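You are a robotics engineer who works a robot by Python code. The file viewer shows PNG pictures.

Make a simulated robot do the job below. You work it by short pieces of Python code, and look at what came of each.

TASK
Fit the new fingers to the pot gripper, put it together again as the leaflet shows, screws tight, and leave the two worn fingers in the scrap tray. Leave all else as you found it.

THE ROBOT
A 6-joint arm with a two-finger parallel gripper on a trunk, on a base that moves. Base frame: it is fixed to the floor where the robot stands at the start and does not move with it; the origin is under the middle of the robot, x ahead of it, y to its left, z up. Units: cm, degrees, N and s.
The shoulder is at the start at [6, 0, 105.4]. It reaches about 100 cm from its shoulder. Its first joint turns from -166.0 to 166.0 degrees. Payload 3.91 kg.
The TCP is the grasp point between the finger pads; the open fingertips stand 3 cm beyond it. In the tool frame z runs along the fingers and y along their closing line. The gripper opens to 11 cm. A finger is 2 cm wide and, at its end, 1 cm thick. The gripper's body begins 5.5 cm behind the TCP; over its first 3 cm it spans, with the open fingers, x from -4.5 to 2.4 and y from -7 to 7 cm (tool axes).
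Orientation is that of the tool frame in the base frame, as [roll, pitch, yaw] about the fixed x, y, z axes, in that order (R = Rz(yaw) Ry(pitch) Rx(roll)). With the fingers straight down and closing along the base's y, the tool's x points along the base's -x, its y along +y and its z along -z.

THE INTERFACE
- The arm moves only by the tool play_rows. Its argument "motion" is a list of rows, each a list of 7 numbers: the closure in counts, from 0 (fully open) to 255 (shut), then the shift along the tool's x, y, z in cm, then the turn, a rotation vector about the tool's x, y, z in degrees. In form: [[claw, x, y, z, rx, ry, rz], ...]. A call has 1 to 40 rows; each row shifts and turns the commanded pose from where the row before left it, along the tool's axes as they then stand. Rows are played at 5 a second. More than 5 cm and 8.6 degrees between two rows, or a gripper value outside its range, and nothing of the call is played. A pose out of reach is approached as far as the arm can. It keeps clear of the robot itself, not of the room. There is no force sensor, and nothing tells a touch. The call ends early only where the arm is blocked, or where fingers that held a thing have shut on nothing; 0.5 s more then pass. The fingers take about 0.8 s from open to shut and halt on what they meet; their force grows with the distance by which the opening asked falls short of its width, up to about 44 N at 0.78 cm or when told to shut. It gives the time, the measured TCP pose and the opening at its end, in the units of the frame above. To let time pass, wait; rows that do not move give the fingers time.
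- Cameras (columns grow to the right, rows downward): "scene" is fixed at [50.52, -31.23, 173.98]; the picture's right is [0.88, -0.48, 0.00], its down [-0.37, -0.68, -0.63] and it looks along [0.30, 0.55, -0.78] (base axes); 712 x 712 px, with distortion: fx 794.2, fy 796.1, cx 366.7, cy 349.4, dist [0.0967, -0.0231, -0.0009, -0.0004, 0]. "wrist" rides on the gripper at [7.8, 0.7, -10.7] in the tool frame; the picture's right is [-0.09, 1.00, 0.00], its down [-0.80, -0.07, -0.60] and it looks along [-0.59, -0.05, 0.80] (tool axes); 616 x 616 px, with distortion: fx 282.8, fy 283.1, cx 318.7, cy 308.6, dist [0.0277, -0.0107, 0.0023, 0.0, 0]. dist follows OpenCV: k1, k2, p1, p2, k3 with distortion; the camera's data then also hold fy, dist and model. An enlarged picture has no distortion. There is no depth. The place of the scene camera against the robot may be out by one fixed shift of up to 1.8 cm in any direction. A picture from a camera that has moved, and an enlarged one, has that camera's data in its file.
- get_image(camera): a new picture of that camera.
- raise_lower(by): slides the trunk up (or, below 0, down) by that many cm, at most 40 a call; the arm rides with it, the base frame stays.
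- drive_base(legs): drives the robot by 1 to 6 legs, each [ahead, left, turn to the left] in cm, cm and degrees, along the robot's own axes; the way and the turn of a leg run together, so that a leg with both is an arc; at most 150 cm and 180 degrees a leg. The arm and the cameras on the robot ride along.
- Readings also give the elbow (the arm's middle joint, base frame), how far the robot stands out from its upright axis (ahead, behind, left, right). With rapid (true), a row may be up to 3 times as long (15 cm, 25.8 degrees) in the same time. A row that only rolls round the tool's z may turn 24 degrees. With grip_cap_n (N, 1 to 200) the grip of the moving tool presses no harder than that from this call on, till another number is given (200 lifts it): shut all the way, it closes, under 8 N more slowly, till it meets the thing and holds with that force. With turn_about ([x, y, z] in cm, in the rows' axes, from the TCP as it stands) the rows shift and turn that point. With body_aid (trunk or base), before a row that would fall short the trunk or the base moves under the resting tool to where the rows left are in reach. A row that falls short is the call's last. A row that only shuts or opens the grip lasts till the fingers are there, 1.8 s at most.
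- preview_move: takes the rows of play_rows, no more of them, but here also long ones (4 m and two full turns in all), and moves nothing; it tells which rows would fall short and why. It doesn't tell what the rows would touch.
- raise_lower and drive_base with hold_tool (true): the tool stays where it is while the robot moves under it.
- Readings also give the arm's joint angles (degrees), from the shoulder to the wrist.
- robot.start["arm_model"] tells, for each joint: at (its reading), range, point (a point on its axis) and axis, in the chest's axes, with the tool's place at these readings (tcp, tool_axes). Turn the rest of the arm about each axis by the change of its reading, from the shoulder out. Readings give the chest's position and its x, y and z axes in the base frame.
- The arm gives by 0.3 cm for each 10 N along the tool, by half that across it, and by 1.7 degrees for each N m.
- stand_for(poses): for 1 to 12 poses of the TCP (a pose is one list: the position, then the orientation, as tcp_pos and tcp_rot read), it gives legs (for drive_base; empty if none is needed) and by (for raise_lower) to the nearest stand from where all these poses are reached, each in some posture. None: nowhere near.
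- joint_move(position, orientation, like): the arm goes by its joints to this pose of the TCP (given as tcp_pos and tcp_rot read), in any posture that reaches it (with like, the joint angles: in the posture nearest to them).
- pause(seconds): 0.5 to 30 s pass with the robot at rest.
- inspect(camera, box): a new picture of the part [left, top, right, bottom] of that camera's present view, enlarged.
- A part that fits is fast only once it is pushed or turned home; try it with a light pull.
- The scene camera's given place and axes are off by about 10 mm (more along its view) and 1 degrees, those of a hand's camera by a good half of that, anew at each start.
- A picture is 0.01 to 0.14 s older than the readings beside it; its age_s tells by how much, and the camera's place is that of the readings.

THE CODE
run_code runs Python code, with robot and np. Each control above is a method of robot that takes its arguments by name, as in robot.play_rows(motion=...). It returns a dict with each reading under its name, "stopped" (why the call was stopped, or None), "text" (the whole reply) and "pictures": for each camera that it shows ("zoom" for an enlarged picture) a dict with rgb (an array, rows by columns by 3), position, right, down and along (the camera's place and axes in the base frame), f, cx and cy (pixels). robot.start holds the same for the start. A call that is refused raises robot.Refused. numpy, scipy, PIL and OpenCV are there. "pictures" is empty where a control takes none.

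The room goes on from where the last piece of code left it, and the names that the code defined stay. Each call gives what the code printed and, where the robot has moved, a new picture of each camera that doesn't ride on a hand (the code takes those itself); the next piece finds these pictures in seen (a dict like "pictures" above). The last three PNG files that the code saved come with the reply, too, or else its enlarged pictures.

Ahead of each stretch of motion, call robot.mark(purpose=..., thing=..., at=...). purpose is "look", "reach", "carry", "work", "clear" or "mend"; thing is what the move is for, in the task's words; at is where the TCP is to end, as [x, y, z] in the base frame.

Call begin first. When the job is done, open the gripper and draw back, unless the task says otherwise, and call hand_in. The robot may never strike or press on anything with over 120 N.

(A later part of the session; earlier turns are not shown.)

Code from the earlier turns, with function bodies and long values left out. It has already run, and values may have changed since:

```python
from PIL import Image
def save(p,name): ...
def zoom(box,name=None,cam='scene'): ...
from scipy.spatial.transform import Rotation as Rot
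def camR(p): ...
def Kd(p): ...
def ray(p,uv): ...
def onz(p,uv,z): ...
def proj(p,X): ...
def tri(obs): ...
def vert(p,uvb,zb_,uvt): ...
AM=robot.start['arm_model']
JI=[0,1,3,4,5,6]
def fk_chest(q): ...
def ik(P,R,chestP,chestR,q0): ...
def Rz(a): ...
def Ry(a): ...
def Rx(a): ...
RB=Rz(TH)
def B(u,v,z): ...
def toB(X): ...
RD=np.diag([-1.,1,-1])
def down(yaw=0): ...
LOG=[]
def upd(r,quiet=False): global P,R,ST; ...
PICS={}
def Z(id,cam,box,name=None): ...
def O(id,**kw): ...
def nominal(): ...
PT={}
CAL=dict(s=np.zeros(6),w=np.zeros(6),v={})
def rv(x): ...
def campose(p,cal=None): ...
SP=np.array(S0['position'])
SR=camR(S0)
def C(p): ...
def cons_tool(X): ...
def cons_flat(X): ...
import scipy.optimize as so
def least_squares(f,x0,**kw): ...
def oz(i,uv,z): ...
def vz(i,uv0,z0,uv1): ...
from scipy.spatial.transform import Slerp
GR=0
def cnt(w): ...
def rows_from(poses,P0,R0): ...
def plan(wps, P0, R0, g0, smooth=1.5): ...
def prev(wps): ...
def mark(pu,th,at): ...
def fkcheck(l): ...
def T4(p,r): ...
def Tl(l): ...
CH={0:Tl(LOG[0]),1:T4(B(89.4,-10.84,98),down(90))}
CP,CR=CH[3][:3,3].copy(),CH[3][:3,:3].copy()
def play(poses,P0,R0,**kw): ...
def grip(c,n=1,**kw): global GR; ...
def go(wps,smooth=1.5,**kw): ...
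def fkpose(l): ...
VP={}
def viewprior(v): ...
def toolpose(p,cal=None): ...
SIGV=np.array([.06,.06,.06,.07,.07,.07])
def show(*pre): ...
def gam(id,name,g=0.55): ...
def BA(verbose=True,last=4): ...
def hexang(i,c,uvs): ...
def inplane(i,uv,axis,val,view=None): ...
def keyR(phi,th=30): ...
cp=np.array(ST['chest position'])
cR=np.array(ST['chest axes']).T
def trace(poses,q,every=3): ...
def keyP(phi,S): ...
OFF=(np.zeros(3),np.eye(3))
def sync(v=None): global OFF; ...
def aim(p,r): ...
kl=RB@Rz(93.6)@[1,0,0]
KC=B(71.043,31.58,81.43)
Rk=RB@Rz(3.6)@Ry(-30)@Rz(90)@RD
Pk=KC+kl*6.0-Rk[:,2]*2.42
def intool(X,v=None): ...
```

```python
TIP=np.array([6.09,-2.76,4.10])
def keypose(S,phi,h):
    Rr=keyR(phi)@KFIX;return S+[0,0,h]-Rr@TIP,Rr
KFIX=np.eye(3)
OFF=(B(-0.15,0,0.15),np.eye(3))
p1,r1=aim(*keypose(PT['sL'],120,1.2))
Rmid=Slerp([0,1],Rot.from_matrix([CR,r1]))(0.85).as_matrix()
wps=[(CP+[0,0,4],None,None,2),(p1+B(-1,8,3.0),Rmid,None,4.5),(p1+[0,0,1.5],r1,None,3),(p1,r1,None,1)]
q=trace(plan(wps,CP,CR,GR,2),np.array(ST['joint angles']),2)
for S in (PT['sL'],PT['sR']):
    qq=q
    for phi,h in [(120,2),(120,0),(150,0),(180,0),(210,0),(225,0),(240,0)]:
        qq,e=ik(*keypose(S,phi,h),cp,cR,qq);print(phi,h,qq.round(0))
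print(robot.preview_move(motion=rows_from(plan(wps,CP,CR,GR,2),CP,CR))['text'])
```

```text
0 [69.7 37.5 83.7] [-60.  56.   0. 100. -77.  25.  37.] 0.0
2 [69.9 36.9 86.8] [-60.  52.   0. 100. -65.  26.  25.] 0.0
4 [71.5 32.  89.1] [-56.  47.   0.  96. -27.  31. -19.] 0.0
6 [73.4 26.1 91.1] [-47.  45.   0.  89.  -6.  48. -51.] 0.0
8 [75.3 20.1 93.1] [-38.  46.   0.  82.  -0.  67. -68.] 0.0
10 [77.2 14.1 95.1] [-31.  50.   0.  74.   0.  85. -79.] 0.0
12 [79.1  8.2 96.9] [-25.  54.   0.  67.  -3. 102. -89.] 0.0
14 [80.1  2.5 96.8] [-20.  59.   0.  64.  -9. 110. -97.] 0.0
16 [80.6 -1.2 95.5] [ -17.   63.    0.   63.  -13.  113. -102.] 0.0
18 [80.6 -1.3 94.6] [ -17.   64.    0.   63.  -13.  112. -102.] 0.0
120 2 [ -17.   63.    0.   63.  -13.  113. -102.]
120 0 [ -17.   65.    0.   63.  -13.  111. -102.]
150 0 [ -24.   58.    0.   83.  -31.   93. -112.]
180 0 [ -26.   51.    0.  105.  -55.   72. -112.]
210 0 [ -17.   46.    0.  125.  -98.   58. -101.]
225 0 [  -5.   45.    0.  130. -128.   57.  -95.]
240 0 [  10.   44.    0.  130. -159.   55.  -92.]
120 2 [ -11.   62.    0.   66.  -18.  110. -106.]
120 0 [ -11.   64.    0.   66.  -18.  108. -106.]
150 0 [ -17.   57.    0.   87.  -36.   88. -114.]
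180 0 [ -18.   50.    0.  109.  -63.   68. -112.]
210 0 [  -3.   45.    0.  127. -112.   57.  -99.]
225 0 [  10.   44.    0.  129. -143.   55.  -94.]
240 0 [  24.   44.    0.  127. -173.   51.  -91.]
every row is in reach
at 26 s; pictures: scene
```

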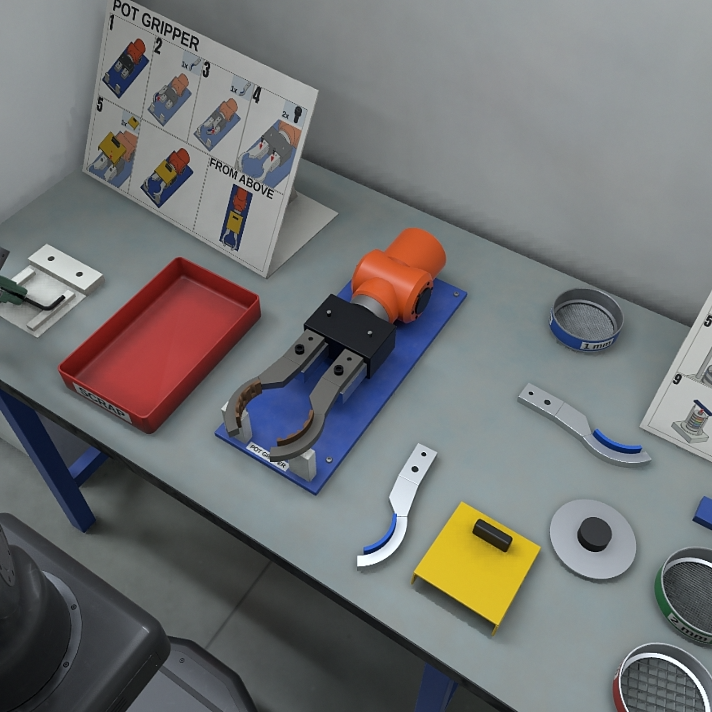

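```python
ZT=79.78
a=onz(C('S0'),(267,278),ZT);b=onz(C('S0'),(82,172),ZT);e=(b-a)/np.linalg.norm(b-a)
o,v=ray(C('S0'),(319,90));t_=o+v*np.dot(a-o,e)/np.dot(v,e)
print(toB(a),toB(b),toB(t_))
LEAF=np.array([a+s*(b-a)+w*(t_-a) for s in np.linspace(0,1,44) for w in np.linspace(0,1,30)])
def joints(q):
    Rr=np.eye(3);t=np.zeros(3);out=[]
    for i in JI:
        ax=np.array(AM['axis'][i]);ax/=np.linalg.norm(ax);p=np.array(AM['point'][i]);out.append((cp+cR@(Rr@p+t),cR@Rr@ax))
        Ri=Rot.from_rotvec(ax*np.radians(q[i]-AM['at'][i])).as_matrix();t=Rr@(p-Ri@p)+t;Rr=Rr@Ri
    return out
def clear(q):
    J=joints(q);w=J[4][0];f=J[3][0]+J[3][1]*np.dot(w-J[3][0],J[3][1])
    return toB(w).round(1),toB(f).round(1),np.linalg.norm(LEAF-w,axis=1).min().round(1),np.linalg.norm(LEAF-f,axis=1).min().round(1)
qq=np.array(ST['joint angles'])
for p,r_,g in plan(wps,CP,CR,GR,2)[4::2]:
    qq,e=ik(p,r_,cp,cR,qq);print(*clear(qq))
qq,e=ik(*keypose(PT['sR'],120,0),cp,cR,qq);print(*clear(qq))
im=Image.fromarray(PICS['S0']['rgb']).copy()
J=joints(LOG[8]['joint angles']);w=J[4][0];f=J[3][0]+J[3][1]*np.dot(w-J[3][0],J[3][1]);print(proj(C('S0'),[w,f]),794/np.dot(w-SP,SR[:,2]))
```

```text
[95.799  9.661 79.78 ] [97.786 52.015 79.78 ] [110.907   8.952 106.017]
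[ 65.7  32.2 108.7] [ 59.5  33.5 106.9] 41.5 45.9
[ 72.5  27.6 111.5] [ 67.5  31.7 111. ] 36.7 41.0
[ 79.3  23.2 112.9] [ 75.3  28.4 112.9] 31.4 35.0
[ 85.7  19.1 113.1] [ 82.4  24.7 113.1] 25.8 28.8
[ 91.3  15.  112. ] [ 88.4  20.8 111.6] 20.2 22.8
[ 94.5  10.6 108.9] [ 91.9  16.5 108.1] 15.7 17.8
[ 95.9   7.7 105.8] [ 93.3  13.5 104.6] 13.0 14.7
[ 96.    7.6 104.8] [ 93.4  13.4 103.7] 12.5 14.2
[ 95.9   1.2 103.8] [ 93.5   7.  102.2] 14.4 13.4
[[260.724 184.767]
 [209.456 166.554]] 9.081254916931819
at 26 s; pictures: none, as the robot has not moved
```

```python
mark('carry','hex key',keypose(PT['sL'],120,-0.4)[0])
r=go(wps,smooth=2)
def ZP(id,cam,X,size,name=None,g=None):
    if cam=='scene': c=proj(C('S0'),X)[0]
    else:
        Z('tmp','wrist',None);c=proj(C('tmp'),X)[0]
    W=712 if cam=='scene' else 616
    x0=int(np.clip(c[0]-size/2,0,W-size));y0=int(np.clip(c[1]-size/2,0,W-size))
    p=Z(id,cam,[x0,y0,x0+size,y0+size],None if g else name)
    if g: gam(id,name,g)
    return p
Z('w11','wrist',[130,40,430,340],'c.png')
ZP('w11a','wrist',PT['sL']+[0,0,1.5],110,'a.png',0.6);ZP('s11','scene',PT['sL']+[0,0,1.5],70,'b.png',0.6)
```

```text
t 30.7 B [80.432 -1.331 94.85 ] rotB [ 59.7   0.2 119.9] w 0.49 q [-16.7, 62.9, 0.0, 63.5, -12.8, 112.0, -101.5] stop None
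 rows 19 err [-0.164 -0.008  0.279] [-0.024 -0.36  -0.099]
at 31 s; pictures: scene, c.png, a.png, b.png
```

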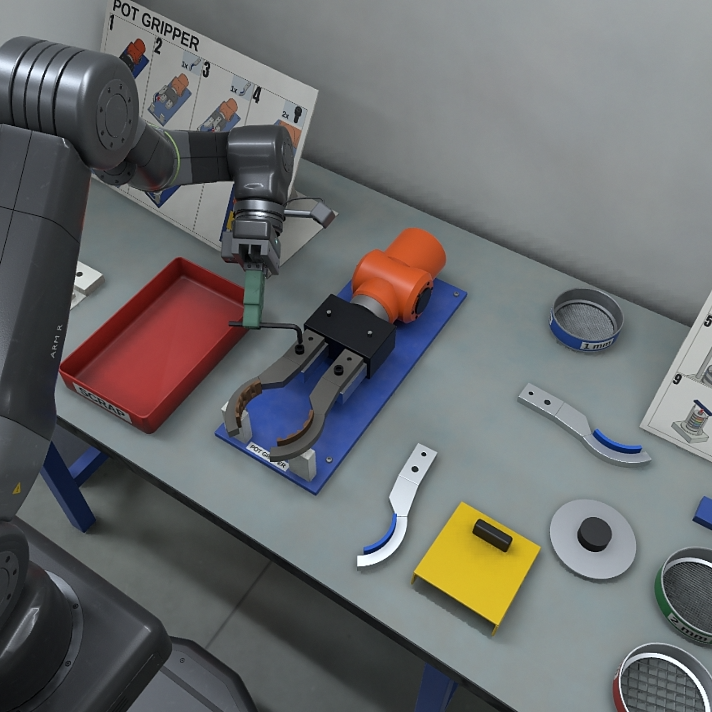

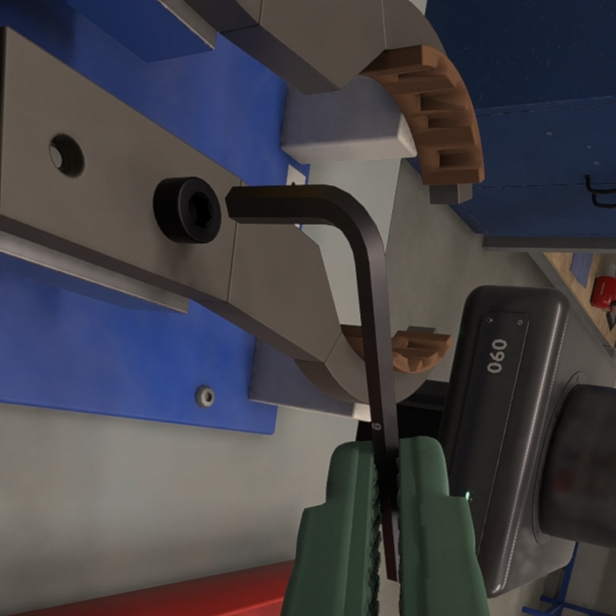

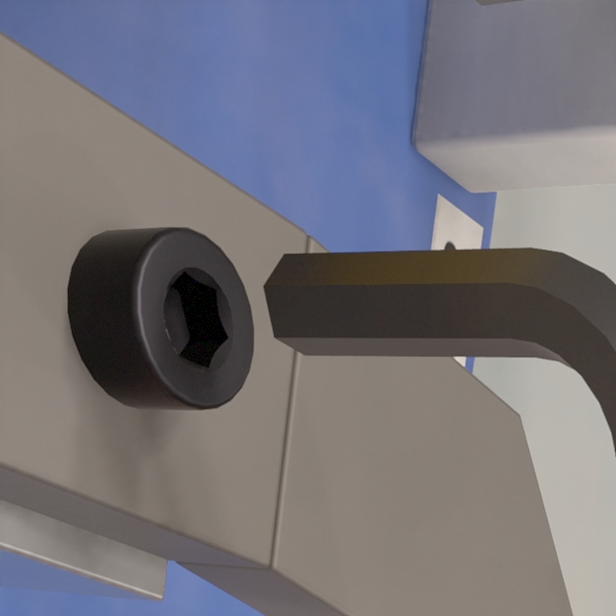

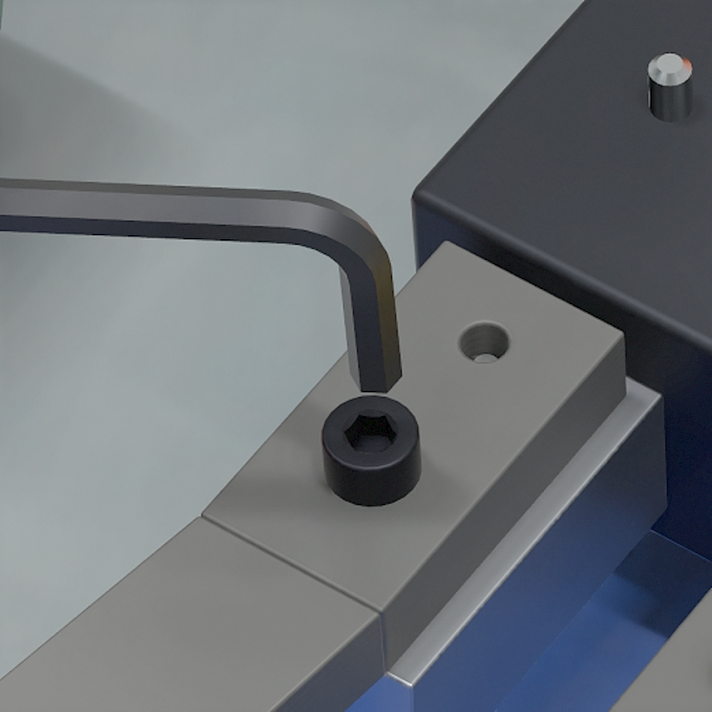

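```python
O('w11a',sL=(198,319),oLsI=(309,237),oLsO=(272,567),oLkink=(521,415))
O('w11',oLp=(67,156),oLjO=(326,362),scrFL=(207.5,397))
O('w1a',scrFL=(428.5,267))
VP.clear();BA(last=2);sync()
def hexc(a,up=0): return np.array([0.346*np.cos(np.radians(a)),-0.346*np.sin(np.radians(a)),up])   # key frame: x=l, y=-n, z=up
def fitobj(obs,p0,R0,prior=(1.0,10.0)):
    cams={i:C(i) for i,_,_ in obs};tps={i:toolpose(PICS[i]) for i in cams}
    def f(x):
        Rr=R0@rv(x[3:]);r=[]
        for i,X,uv in obs:
            Pt,Rt=tps[i];s=min(1,(1300 if PICS[i]['cam']=='wrist' else 6000)/PICS[i]['f'])
            X=np.atleast_2d(X);pp=proj(cams[i],(X@Rr.T+p0+x[:3])@Rt.T+Pt)
            if len(X)==1: r+=list((pp[0]-uv)*s)
            else: d=pp[1]-pp[0];d/=np.linalg.norm(d);e=np.array(uv)-pp[0];r.append((d[0]*e[1]-d[1]*e[0])*s)
        return np.r_[r,x[:3]/prior[0],x[3:]/prior[1]]
    s=so.least_squares(f,np.zeros(6),method='lm',diff_step=None);print('fit res',s.fun[:-6].round(1),'d',s.x)
    return p0+s.x[:3],R0@rv(s.x[3:])
KR0=keyR(0).T@RB
obs=[('w11a',hexc(120),(264,286)),('w11a',hexc(60),(274,337)),('w11a',hexc(180),(286,254)),('w11a',hexc(0),(305,355)),
('s11',hexc(300),(361,392)),('s11',hexc(240),(386,392)),('s11',hexc(180),(403,376)),('w11',[4.47,-.3,3.17],(376.5,427)),
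('s11',[[2,.3,3.17-.173],[8,.3,3.17-.173]],(0,231)),('s11',[[2,.3,3.17-.173],[8,.3,3.17-.173]],(280,242)),
('w11a',[hexc(180),hexc(180,2)],(520,249)),('w11a',[hexc(120),hexc(120,2)],(500,283)),('s11',[hexc(180),hexc(180,2)],(392,272))]
TIP,KR=fitobj(obs,TIP,KR0)
def keynow():
    Pt,Rt=toolpose(len(LOG));print('tip',toB(Pt+Rt@TIP),'rot',Rot.from_matrix(RB.T@Rt@KR).as_euler('xyz',degrees=True))
print(TIP);keynow();show('sL','sR')
```

```text
res w1e T_c3 [-2.531  0.562]
  res w1e T_c4 [-2.875  0.875]
cost 48.350157258736736 233
scene [-0.052  1.041  0.635 -1.242  0.734 -0.523]
wrist [-0.233 -0.021  0.362 -0.944 -0.095 -0.443]
view 11 [-0.053  0.019  0.02  -0.01   0.009 -0.003]
view 13 [ 0.063 -0.005 -0.085  0.03   0.016 -0.006]
off [-0.108 -0.057  0.173] [-0.097 -0.455 -0.07 ]
fit res [-0.5  0.1  0.7  0.4 -1.  -0.5  1.2 -0.3 -1.2 -0.7 -0.4  0.  -1.8 -0.8
 -1.7  0.7  0.9  0.1  1.4 -0.   0.2] d [ 0.013 -0.002 -0.033  1.369  0.18   0.842]
[ 6.103 -2.762  4.067]
tip [81.712 -7.745 90.34 ] rot [  1.029   0.486 120.773]
sR [ 81.656 -14.102  89.188]
sL [81.606 -7.691 89.165]
at 31 s; pictures: none, as the robot has not moved
```

```python
def keypose(S,phi,h):
    Rr=RB@Rz(phi)@KR.T;return S+[0,0,h]-Rr@TIP,Rr
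r=go([(*aim(*keypose(PT['sL'],120.1,0.15)),None,0.5)])
ZP('w12a','wrist',PT['sL']+[0,0,.8],110,'a.png',0.6);ZP('s12','scene',PT['sL']+[0,0,.5],40,'b.png',0.6)
```

```text
t 31.8 B [80.187 -1.301 93.82 ] rotB [ 59.   -0.4 119.3] w 0.49 q [-16.6, 63.4, 0.0, 63.9, -11.9, 110.6, -101.4] stop None
 rows 4 err [-0.327  0.026  0.183] [-0.094 -0.032 -0.027]
at 32 s; pictures: scene, a.png, b.png
```

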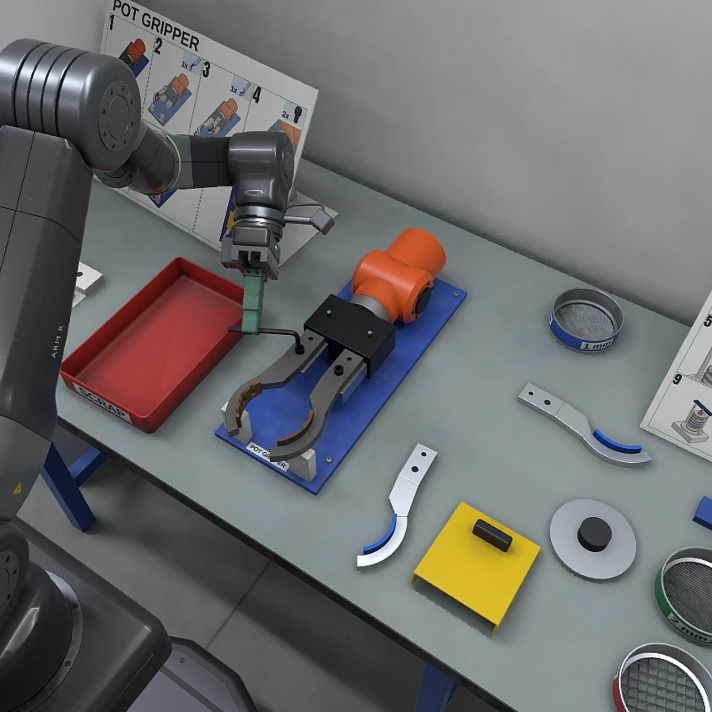

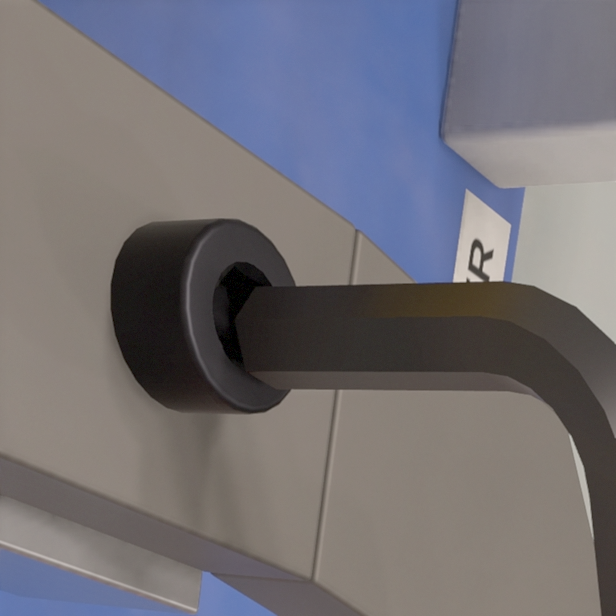

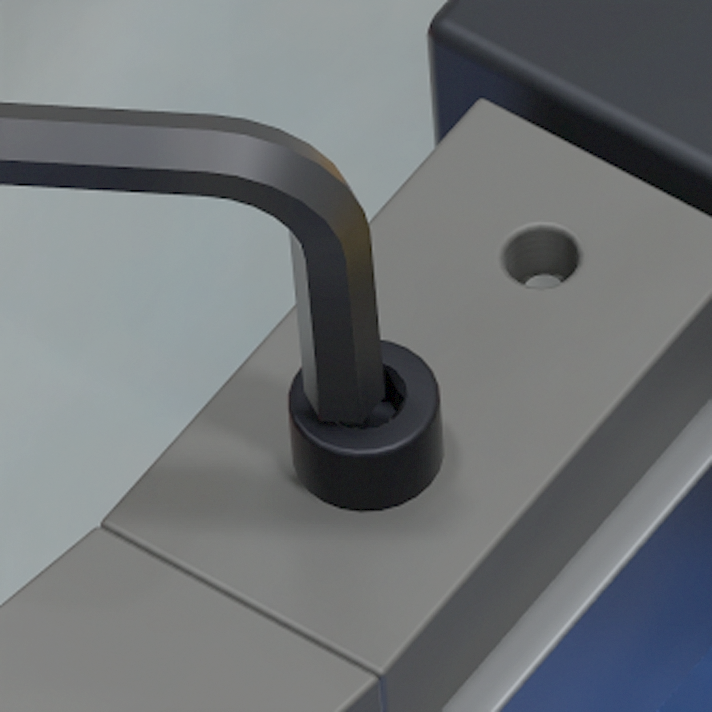

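```python
def fitview(wobs,tobs,v=None):
    # wobs: (pic, world point, uv); tobs: (pic, tool point, uv)
    v=v or len(LOG);VP.pop(v,None)
    def f(x):
        CAL['v'][v]=x;r=[];Pt,Rt=toolpose(v)
        for i,X,uv in list(wobs)+[(i,Pt+Rt@X,uv) for i,X,uv in tobs]:
            X=PT[X] if isinstance(X,str) else X
            r+=list((proj(C(i),X)[0]-uv)*min(1,(1300 if PICS[i]['cam']=='wrist' else 6000)/PICS[i]['f']))
        return np.r_[r,x/(SIGV*[2,2,2,1,1,1])]
    x=np.zeros(6)
    for it in range(3):
        r0=f(x);J=np.array([(f(x+1e-4*e)-r0)/1e-4 for e in np.eye(6)]).T;x=x-np.linalg.lstsq(J,r0,rcond=None)[0]
    print('res',f(x)[:-6].round(1),x);sync(v)
def kp(a,up=0): return TIP+KR@hexc(a,up)
fitview([('w12a','sL',(245,316)),('w12a','oLsI',(356,231)),('w12a','oLsO',(314,580))],[('s12',kp(300),(319,422)),('s12',kp(240),(357,423)),('s12',kp(180),(386,394))])
keynow()
for k in sorted(CH)[1:]:
    pf,rf=fkpose(LOG[k]);T=CH[k];print(k,toB(pf-T[:3,3]),toB(Rot.from_matrix(rf@T[:3,:3].T).as_rotvec(degrees=True)),(np.array(LOG[k]['joint angles'])-ik(T[:3,3],T[:3,:3],cp,cR,LOG[k]['joint angles'])[0]).round(2))
```

```text
res [ 1.   0.9 -0.2 -1.7 -1.4 -0.7  1.  -0.6  2.1 -0.1 -0.5  1.2] [ 0.065  0.01  -0.077  0.015  0.048  0.017]
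off [-0.246  0.04   0.124] [-0.163 -0.076  0.096]
tip [81.457 -7.596 89.265] rot [  0.361  -0.133 120.265]
1 [-0.206  0.129  0.101] [ 0.059  0.132 -0.133] [-0.14 -0.32  0.    0.33  0.06  0.1   0.24]
2 [-0.278  0.025  0.138] [-0.008 -0.259  0.172] [-0.07 -0.56  0.    0.78 -0.02 -0.5  -0.1 ]
3 [-0.216  0.129  0.156] [-0.009 -0.132  0.171] [-0.17 -0.56  0.    0.68 -0.02 -0.3  -0.  ]
4 [-0.372  0.126  0.162] [-0.015 -0.062  0.161] [-0.17 -0.63  0.    0.79 -0.03 -0.25  0.01]
5 [-0.31  -0.122  0.237] [-0.128 -0.252  0.002] [ 0.08 -0.68  0.    0.75 -0.09 -0.41  0.  ]
6 [-0.25   0.023  0.357] [-0.072 -0.316  0.062] [-0.02 -0.8   0.    0.81  0.03 -0.37 -0.03]
7 [-0.381 -0.098  0.276] [-0.018 -0.444 -0.093] [ 0.18 -0.8   0.    0.91  0.13 -0.57 -0.13]
8 [-0.299 -0.008  0.202] [-0.2    0.095  0.147] [-0.12 -0.45  0.    0.43 -0.24  0.14  0.12]
9 [-0.191  0.039  0.19 ] [-0.106 -0.32  -0.185] [-0.1  -0.37  0.    0.34 -0.24  0.31  0.43]
10 [-0.302  0.04   0.411] [ 0.067 -0.172 -0.118] [-0.17 -0.7   0.    0.56  0.07  0.14  0.2 ]
11 [-0.354  0.046  0.499] [-0.048 -0.348 -0.064] [-0.27 -0.74  0.    0.53  0.17  0.35  0.05]
12 [-0.237  0.062  0.397] [-0.203 -0.448 -0.129] [-0.   -0.84  0.    0.93 -0.01 -0.43  0.42]
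13 [-0.381  0.159  0.315] [-0.219 -0.048  0.09 ] [-0.17 -0.73  0.    1.11 -0.02 -0.36  0.28]
at 32 s; pictures: none, as the robot has not moved
```

```python
def nudge(d,n=1,g=None,**kw):
    d=np.array(d,float);return play([(CP+d*(k+1)/n,CR,GR if g is None else g) for k in range(n)],CP,CR,**kw)
r=nudge(B(0.15,-0.095,0))
ZP('w13a','wrist',PT['sL']+[0,0,.8],110,'a.png',0.6);ZP('s13','scene',PT['sL']+[0,0,.5],40,'b.png',0.6)
```

```text
t 32.3 B [80.418 -1.505 93.85 ] rotB [ 58.9  -0.3 119.4] w 0.49 q [-16.4, 63.6, 0.0, 63.4, -12.0, 110.7, -101.6] stop None
 rows 1 err [-0.246 -0.083  0.213] [-0.132 -0.168  0.072]
at 32 s; pictures: scene, a.png, b.png
```

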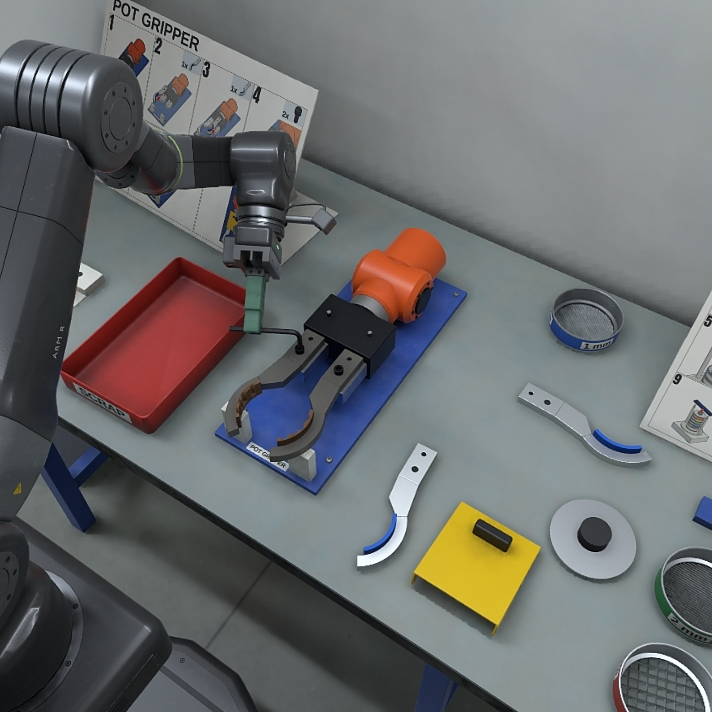

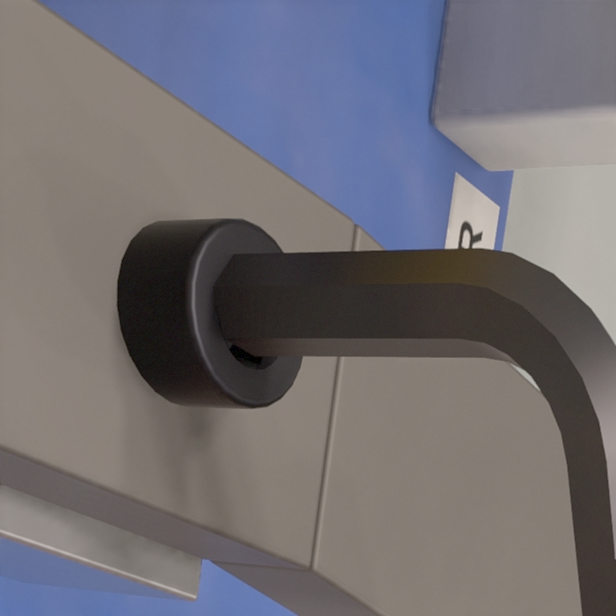

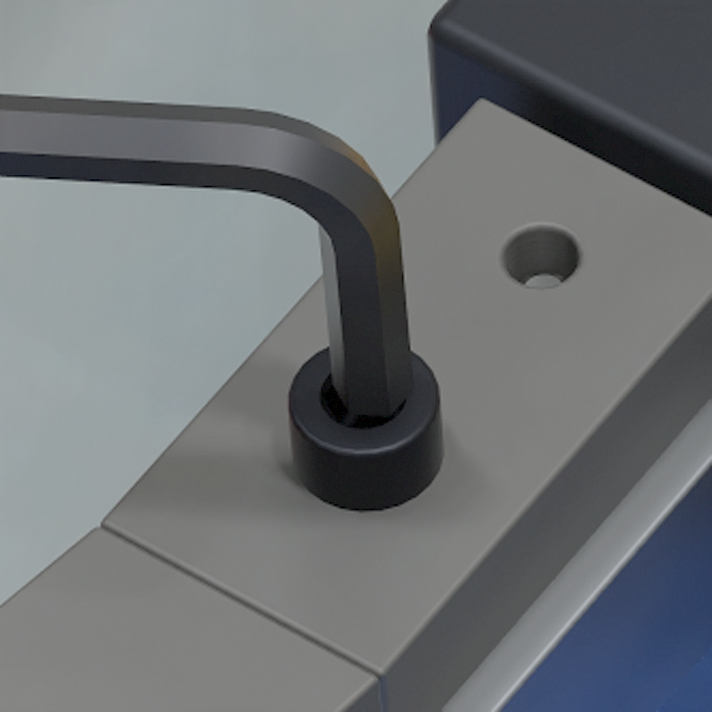

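```python
fitview([('w13a','sL',(250,314)),('w13a','oLsI',(355,225)),('w13a','oLsO',(313,570))],[('s13',kp(300),(347,414)),('s13',kp(240),(385,415)),('s13',kp(180),(414,386))])
keynow()
```

```text
res [ 0.1  0.3  0.4 -0.8 -1.2 -1.9  1.5 -0.4  2.6  0.1 -0.1  1.3] [ 0.079  0.019 -0.116  0.004  0.042  0.018]
off [-0.164  0.006  0.062] [-0.131 -0.209  0.112]
tip [81.701 -7.722 89.203] rot [  0.23   -0.094 120.282]
at 32 s; pictures: none, as the robot has not moved
```

```python
mark('work','left screw',keypose(PT['sL'],120,-0.4)[0])
p0=CP+B(-0.075,0.025,0)
r=play([(p0,CR,GR),(p0+[0,0,-0.12],CR,GR),(p0+[0,0,-0.27],CR,GR)],CP,CR)
ZP('w14a','wrist',PT['sL']+[0,0,.8],110,'a.png',0.6);ZP('s14','scene',PT['sL']+[0,0,.5],40,'b.png',0.6)
```

```text
t 33.3 B [80.373 -1.356 93.58 ] rotB [ 59.   -0.3 119.4] w 0.49 q [-16.5, 63.7, 0.0, 63.7, -12.0, 110.4, -101.4] stop None
 rows 3 err [-0.216  0.041  0.213] [-0.181 -0.081  0.073]
at 33 s; pictures: scene, a.png, b.png
```

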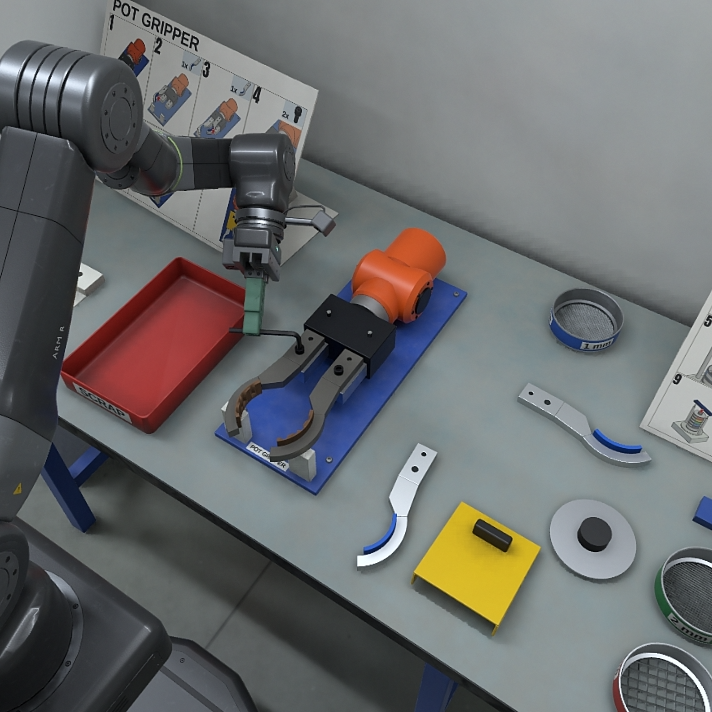

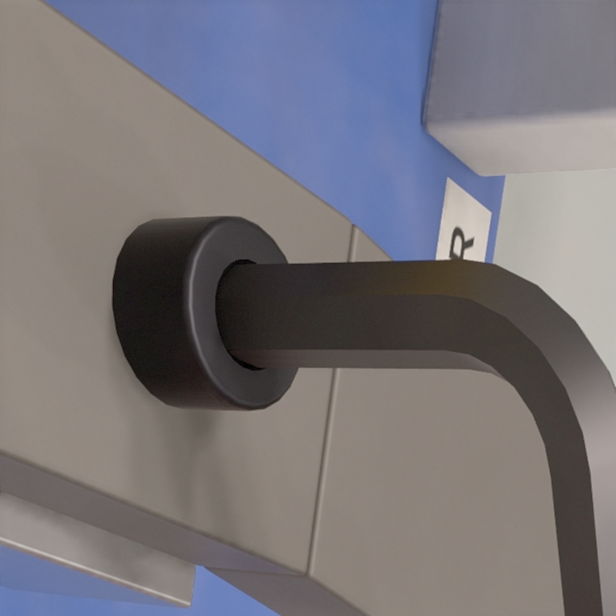

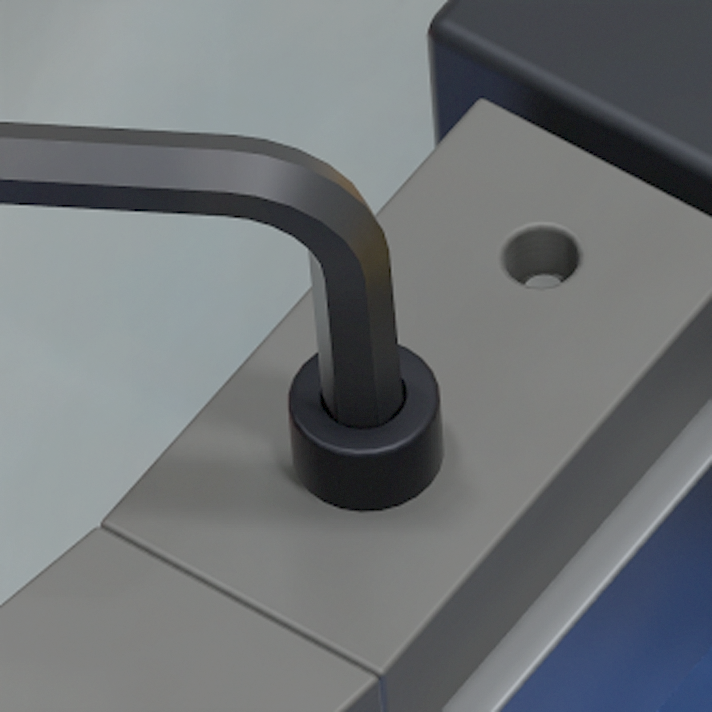

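```python
def arc(c,P0,R0,angs,dz=0,g=None):
    return [(c+Rz(a)@(P0-c)+[0,0,dz*a/angs[-1]],Rz(a)@R0,GR if g is None else g) for a in angs]
def defl():
    pf,rf=fkpose(ST);print('defl',toB(pf-CP),toB(Rot.from_matrix(rf@CR.T).as_rotvec(degrees=True)),'phi cmd',Rot.from_matrix(RB.T@CR@KR).as_euler('xyz',degrees=True)[2]%360)
p0=CP+[0,0,-0.17];AX=p0+CR@TIP
r=play([(p0,CR,GR)]+arc(AX,p0,CR,[1,3,5,7,9,10]),CP,CR);defl()
Z('w15','wrist',[130,40,430,340]);gam('w15','a.png',0.6);ZP('s15','scene',PT['sL']+B(-1.5,3,2),110,'b.png',0.6)
```

```text
t 35.0 B [79.345 -1.79  93.28 ] rotB [ 58.8  -0.4 129.6] w 0.49 q [-19.1, 61.7, 0.0, 70.0, -18.1, 104.6, -106.3] stop None
 rows 7 err [-0.169 -0.094  0.083] [ 0.04  -0.202  0.271]
defl [-0.339  0.157  0.297] [ 0.077 -0.162  0.265] phi cmd 130.16888589265974
at 35 s; pictures: scene, a.png, b.png
```

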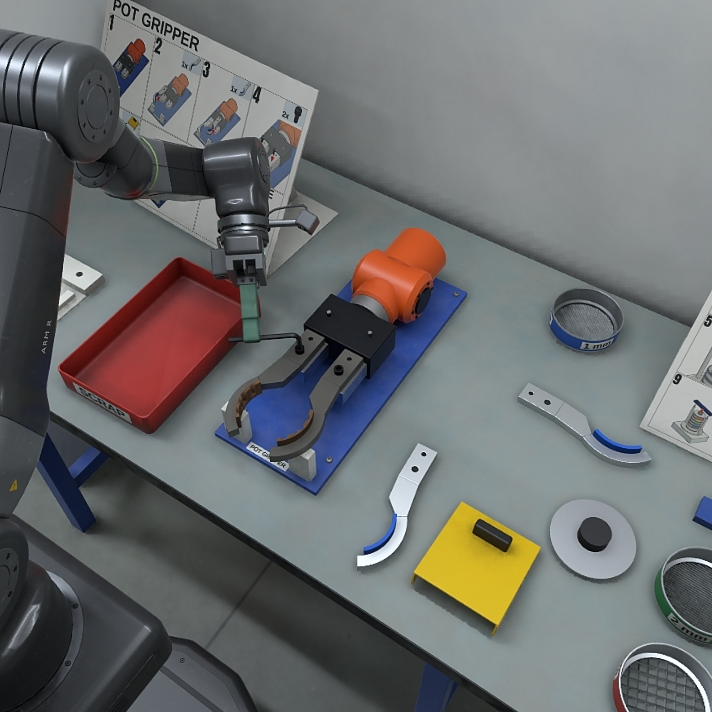

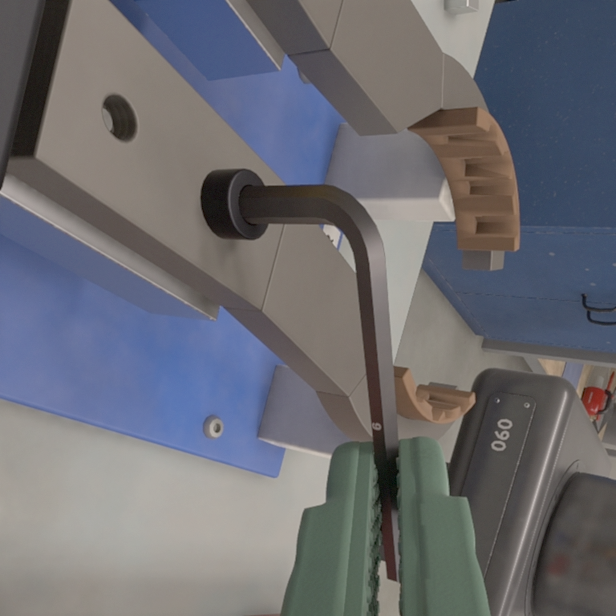

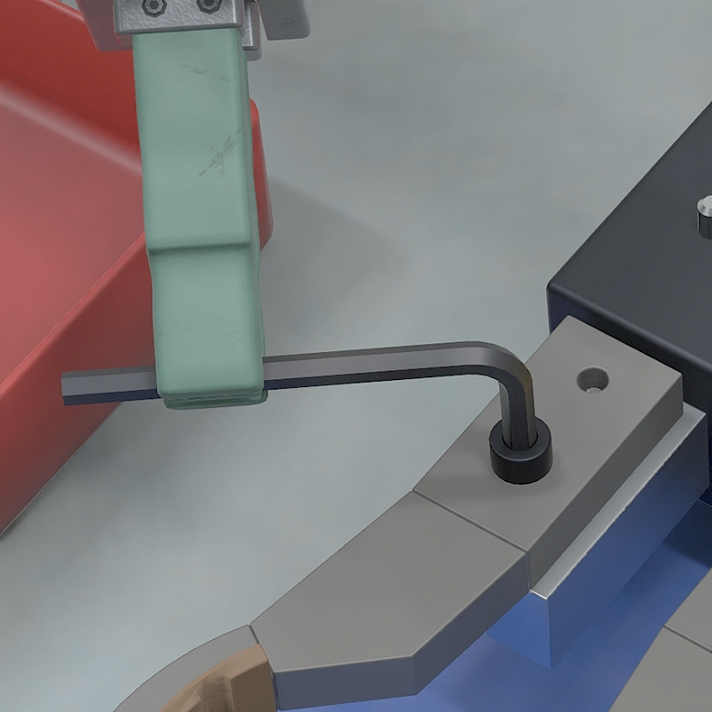

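```python
r=play(arc(AX,CP,CR,[1.5,4,7,10,13,15]),CP,CR);defl()
Z('w16','wrist',[130,40,430,340]);gam('w16','a.png',0.6);ZP('s16','scene',PT['sL']+B(-1.5,3,2),110,'b.png',0.6);ZP('w16a','wrist',PT['sL'],60,'c.png',0.45)
```

```text
t 36.5 B [77.923 -2.49  93.29 ] rotB [ 59.   -0.5 144.3] w 0.49 q [-22.4, 58.6, 0.0, 79.7, -27.2, 95.8, -111.3] stop None
 rows 6 err [-0.115 -0.007  0.093] [-0.013  0.013 -0.027]
defl [-0.343  0.089  0.069] [-0.203  0.078 -0.027] phi cmd 145.16888589265974
at 37 s; pictures: scene, a.png, b.png, c.png
```

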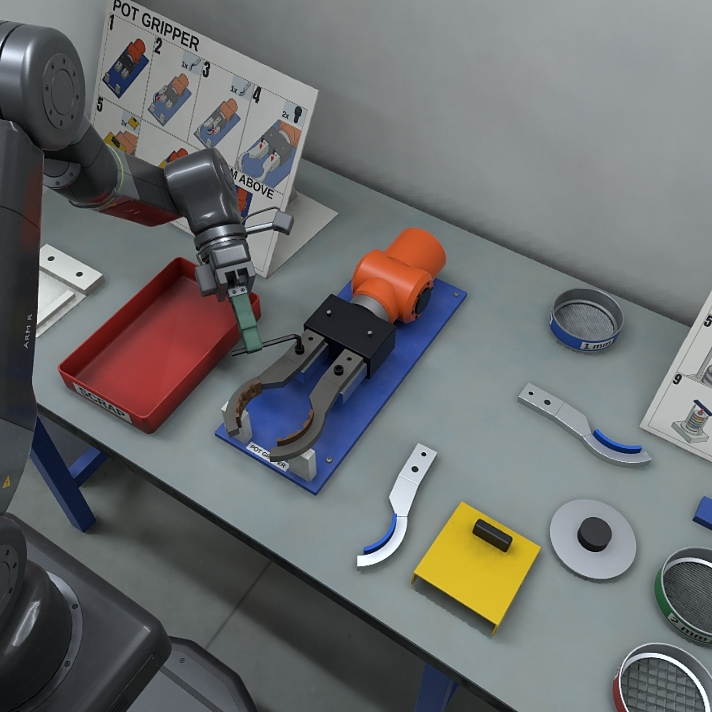

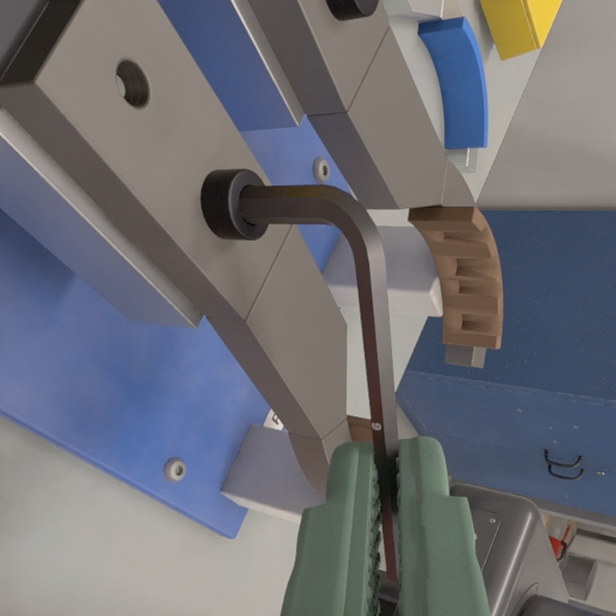

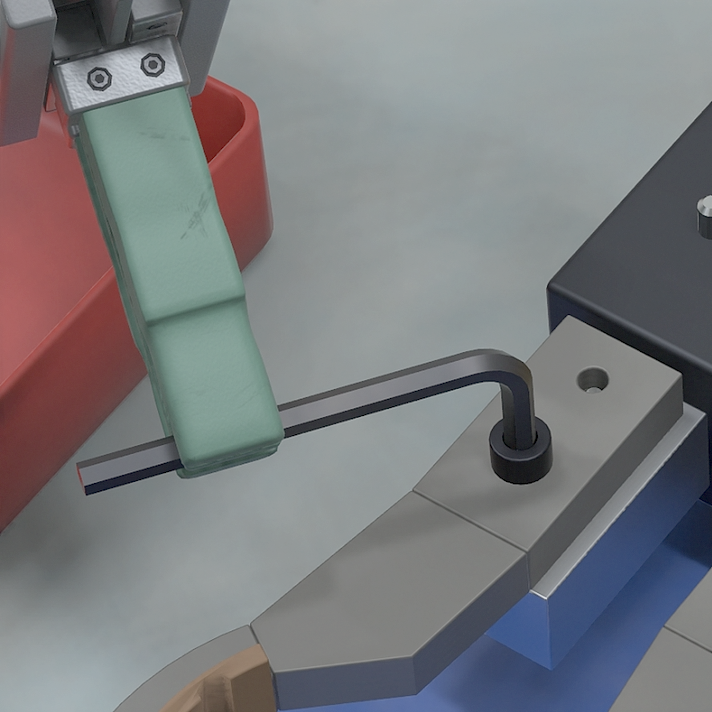

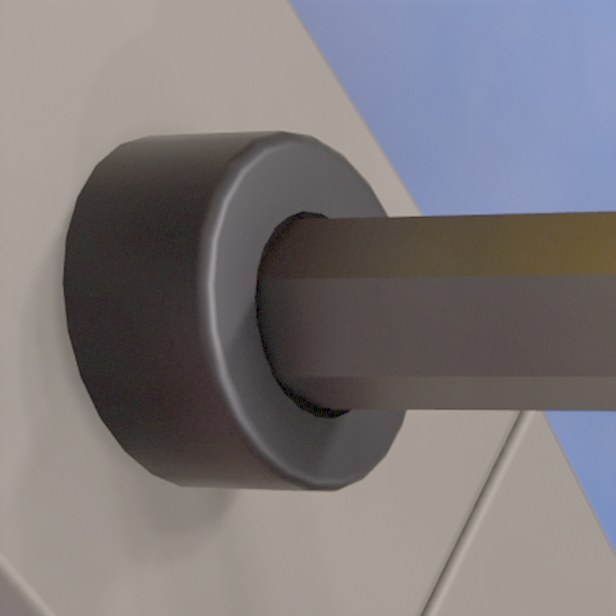

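```python
def stack(id,cam,X,size,name,n=6,lo=0,hi=60,g=0.7):
    a=np.mean([ZP(id,cam,X,size)['rgb'].astype(float) for k in range(n)],0);PICS[id]['rgb']=a.astype(np.uint8);PICS[id]['f32']=a
    Image.fromarray((255*np.clip((a-lo)/(hi-lo),0,1)**g).astype(np.uint8)).save(name)
stack('w16b','wrist',PT['sL'],40,'a.png');stack('s16b','scene',PT['sL'],18,'b.png')
```

```text
at 37 s; pictures: a.png, b.png
```

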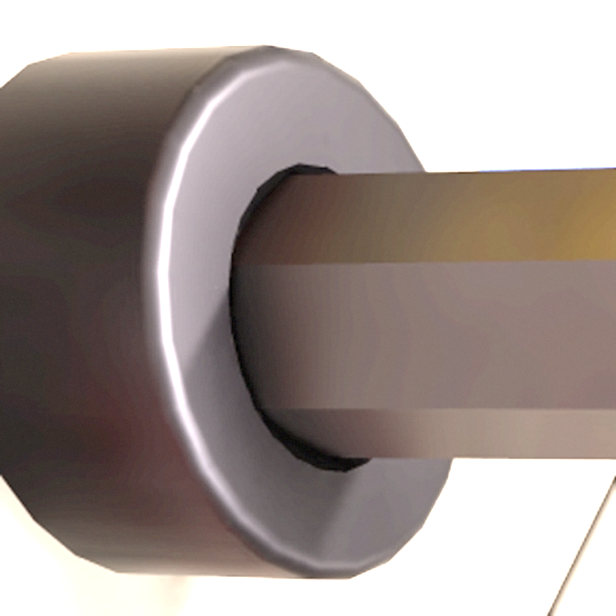

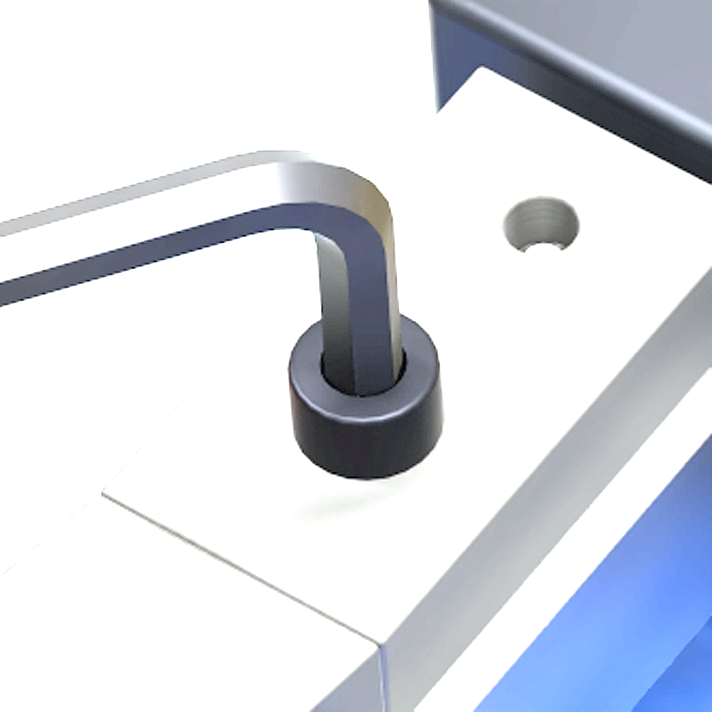

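```python
r=play(arc(AX,CP,CR,[2,6,12,18,24,30,36,42,48,54,59,63,65],dz=0.03),CP,CR);defl()
Z('w17','wrist',[130,40,430,340]);gam('w17','a.png',0.6);ZP('s17','scene',PT['sL']+B(-1.5,0,2),110,'b.png',0.6);stack('w17b','wrist',PT['sL'],40,'c.png')
```

```text
t 39.4 B [75.135 -8.848 93.21 ] rotB [  58.9   -0.3 -150.8] w 0.49 q [-17.1, 45.5, 0.0, 124.6, -96.2, 57.4, -101.8] stop None
 rows 13 err [-0.328  0.019 -0.017] [ 0.168 -0.132 -0.128]
defl [-0.394  0.     0.103] [ 0.077 -0.224 -0.175] phi cmd 210.16888589265974
at 39 s; pictures: scene, a.png, b.png, c.png
```

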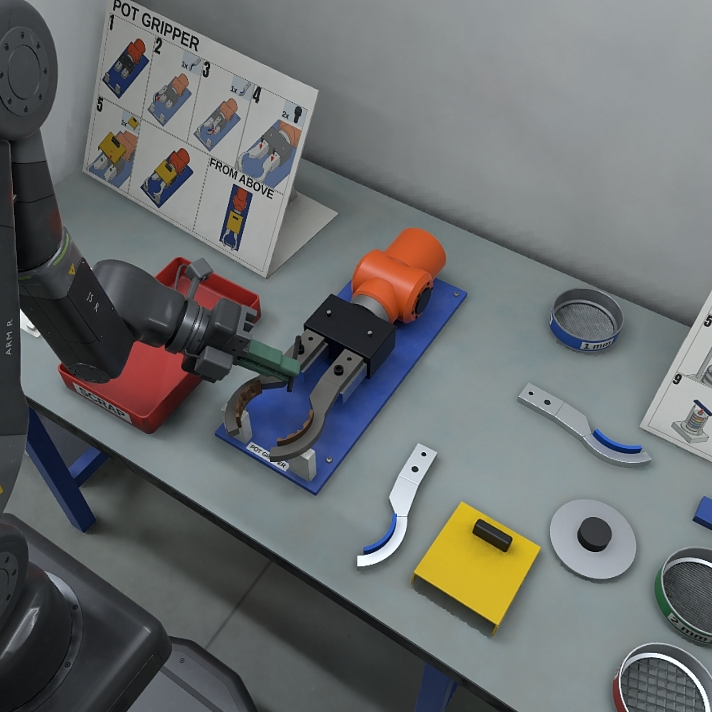

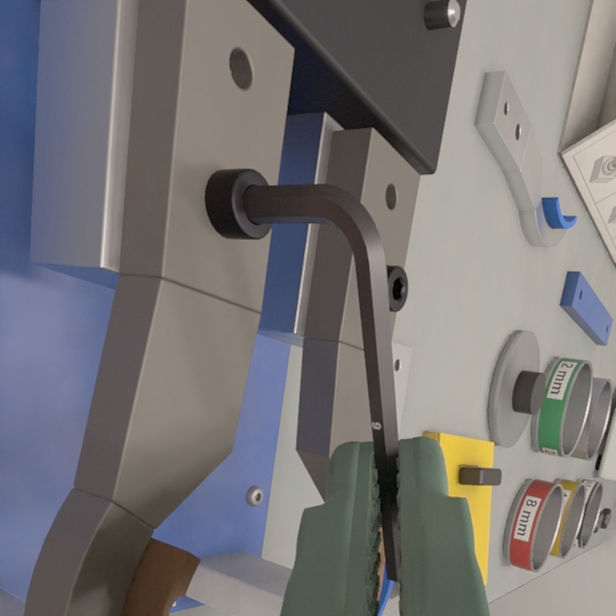

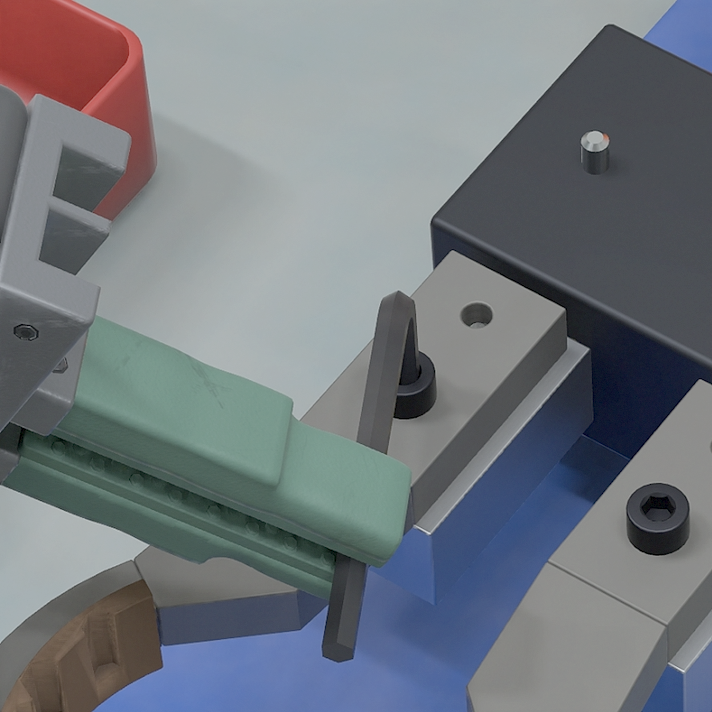

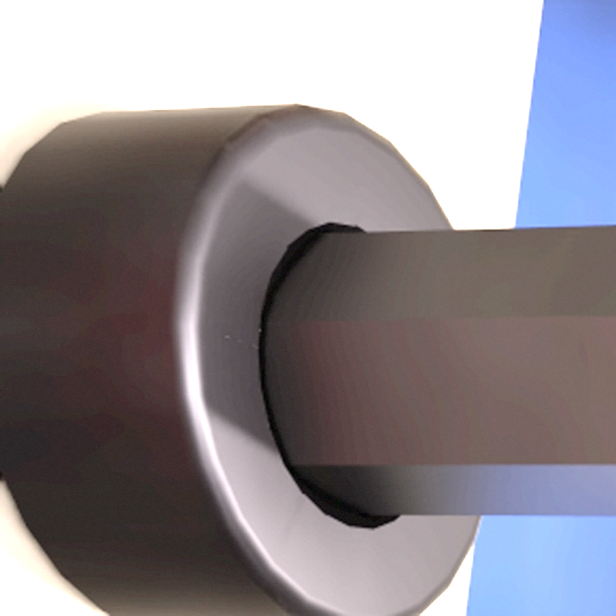

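```python
mark('reach','right screw',keypose(PT['sR'],180,-0.4)[0])
OFF=(B(-0.2,-0.03,0.0),rv(RB@[-0.05,-0.15,0.0]))
p1,r1=aim(*keypose(PT['sR'],180.4,0.35))
r=go([(CP+[0,0,0.7],None,None,0.4),(CP+[0,0,2],None,None,1.5),(p1+[0,0,1.2],r1,None,3,7),(p1,r1,None,0.6)])
ZP('w18a','wrist',PT['sR']+[0,0,.8],110,'a.png',0.6);ZP('s18','scene',PT['sR']+[0,0,.5],40,'b.png',0.6);ZP('s18L','scene',PT['sL'],40,'c.png',0.5)
```

```text
t 41.9 B [ 75.593 -12.07   94.14 ] rotB [ 58.6  -0.7 179.6] w 0.49 q [-17.3, 48.2, 0.0, 109.2, -61.6, 67.5, -114.0] stop None
 rows 11 err [-0.19  -0.081  0.106] [-0.014  0.36   0.04 ]
at 42 s; pictures: scene, a.png, b.png, c.png
```

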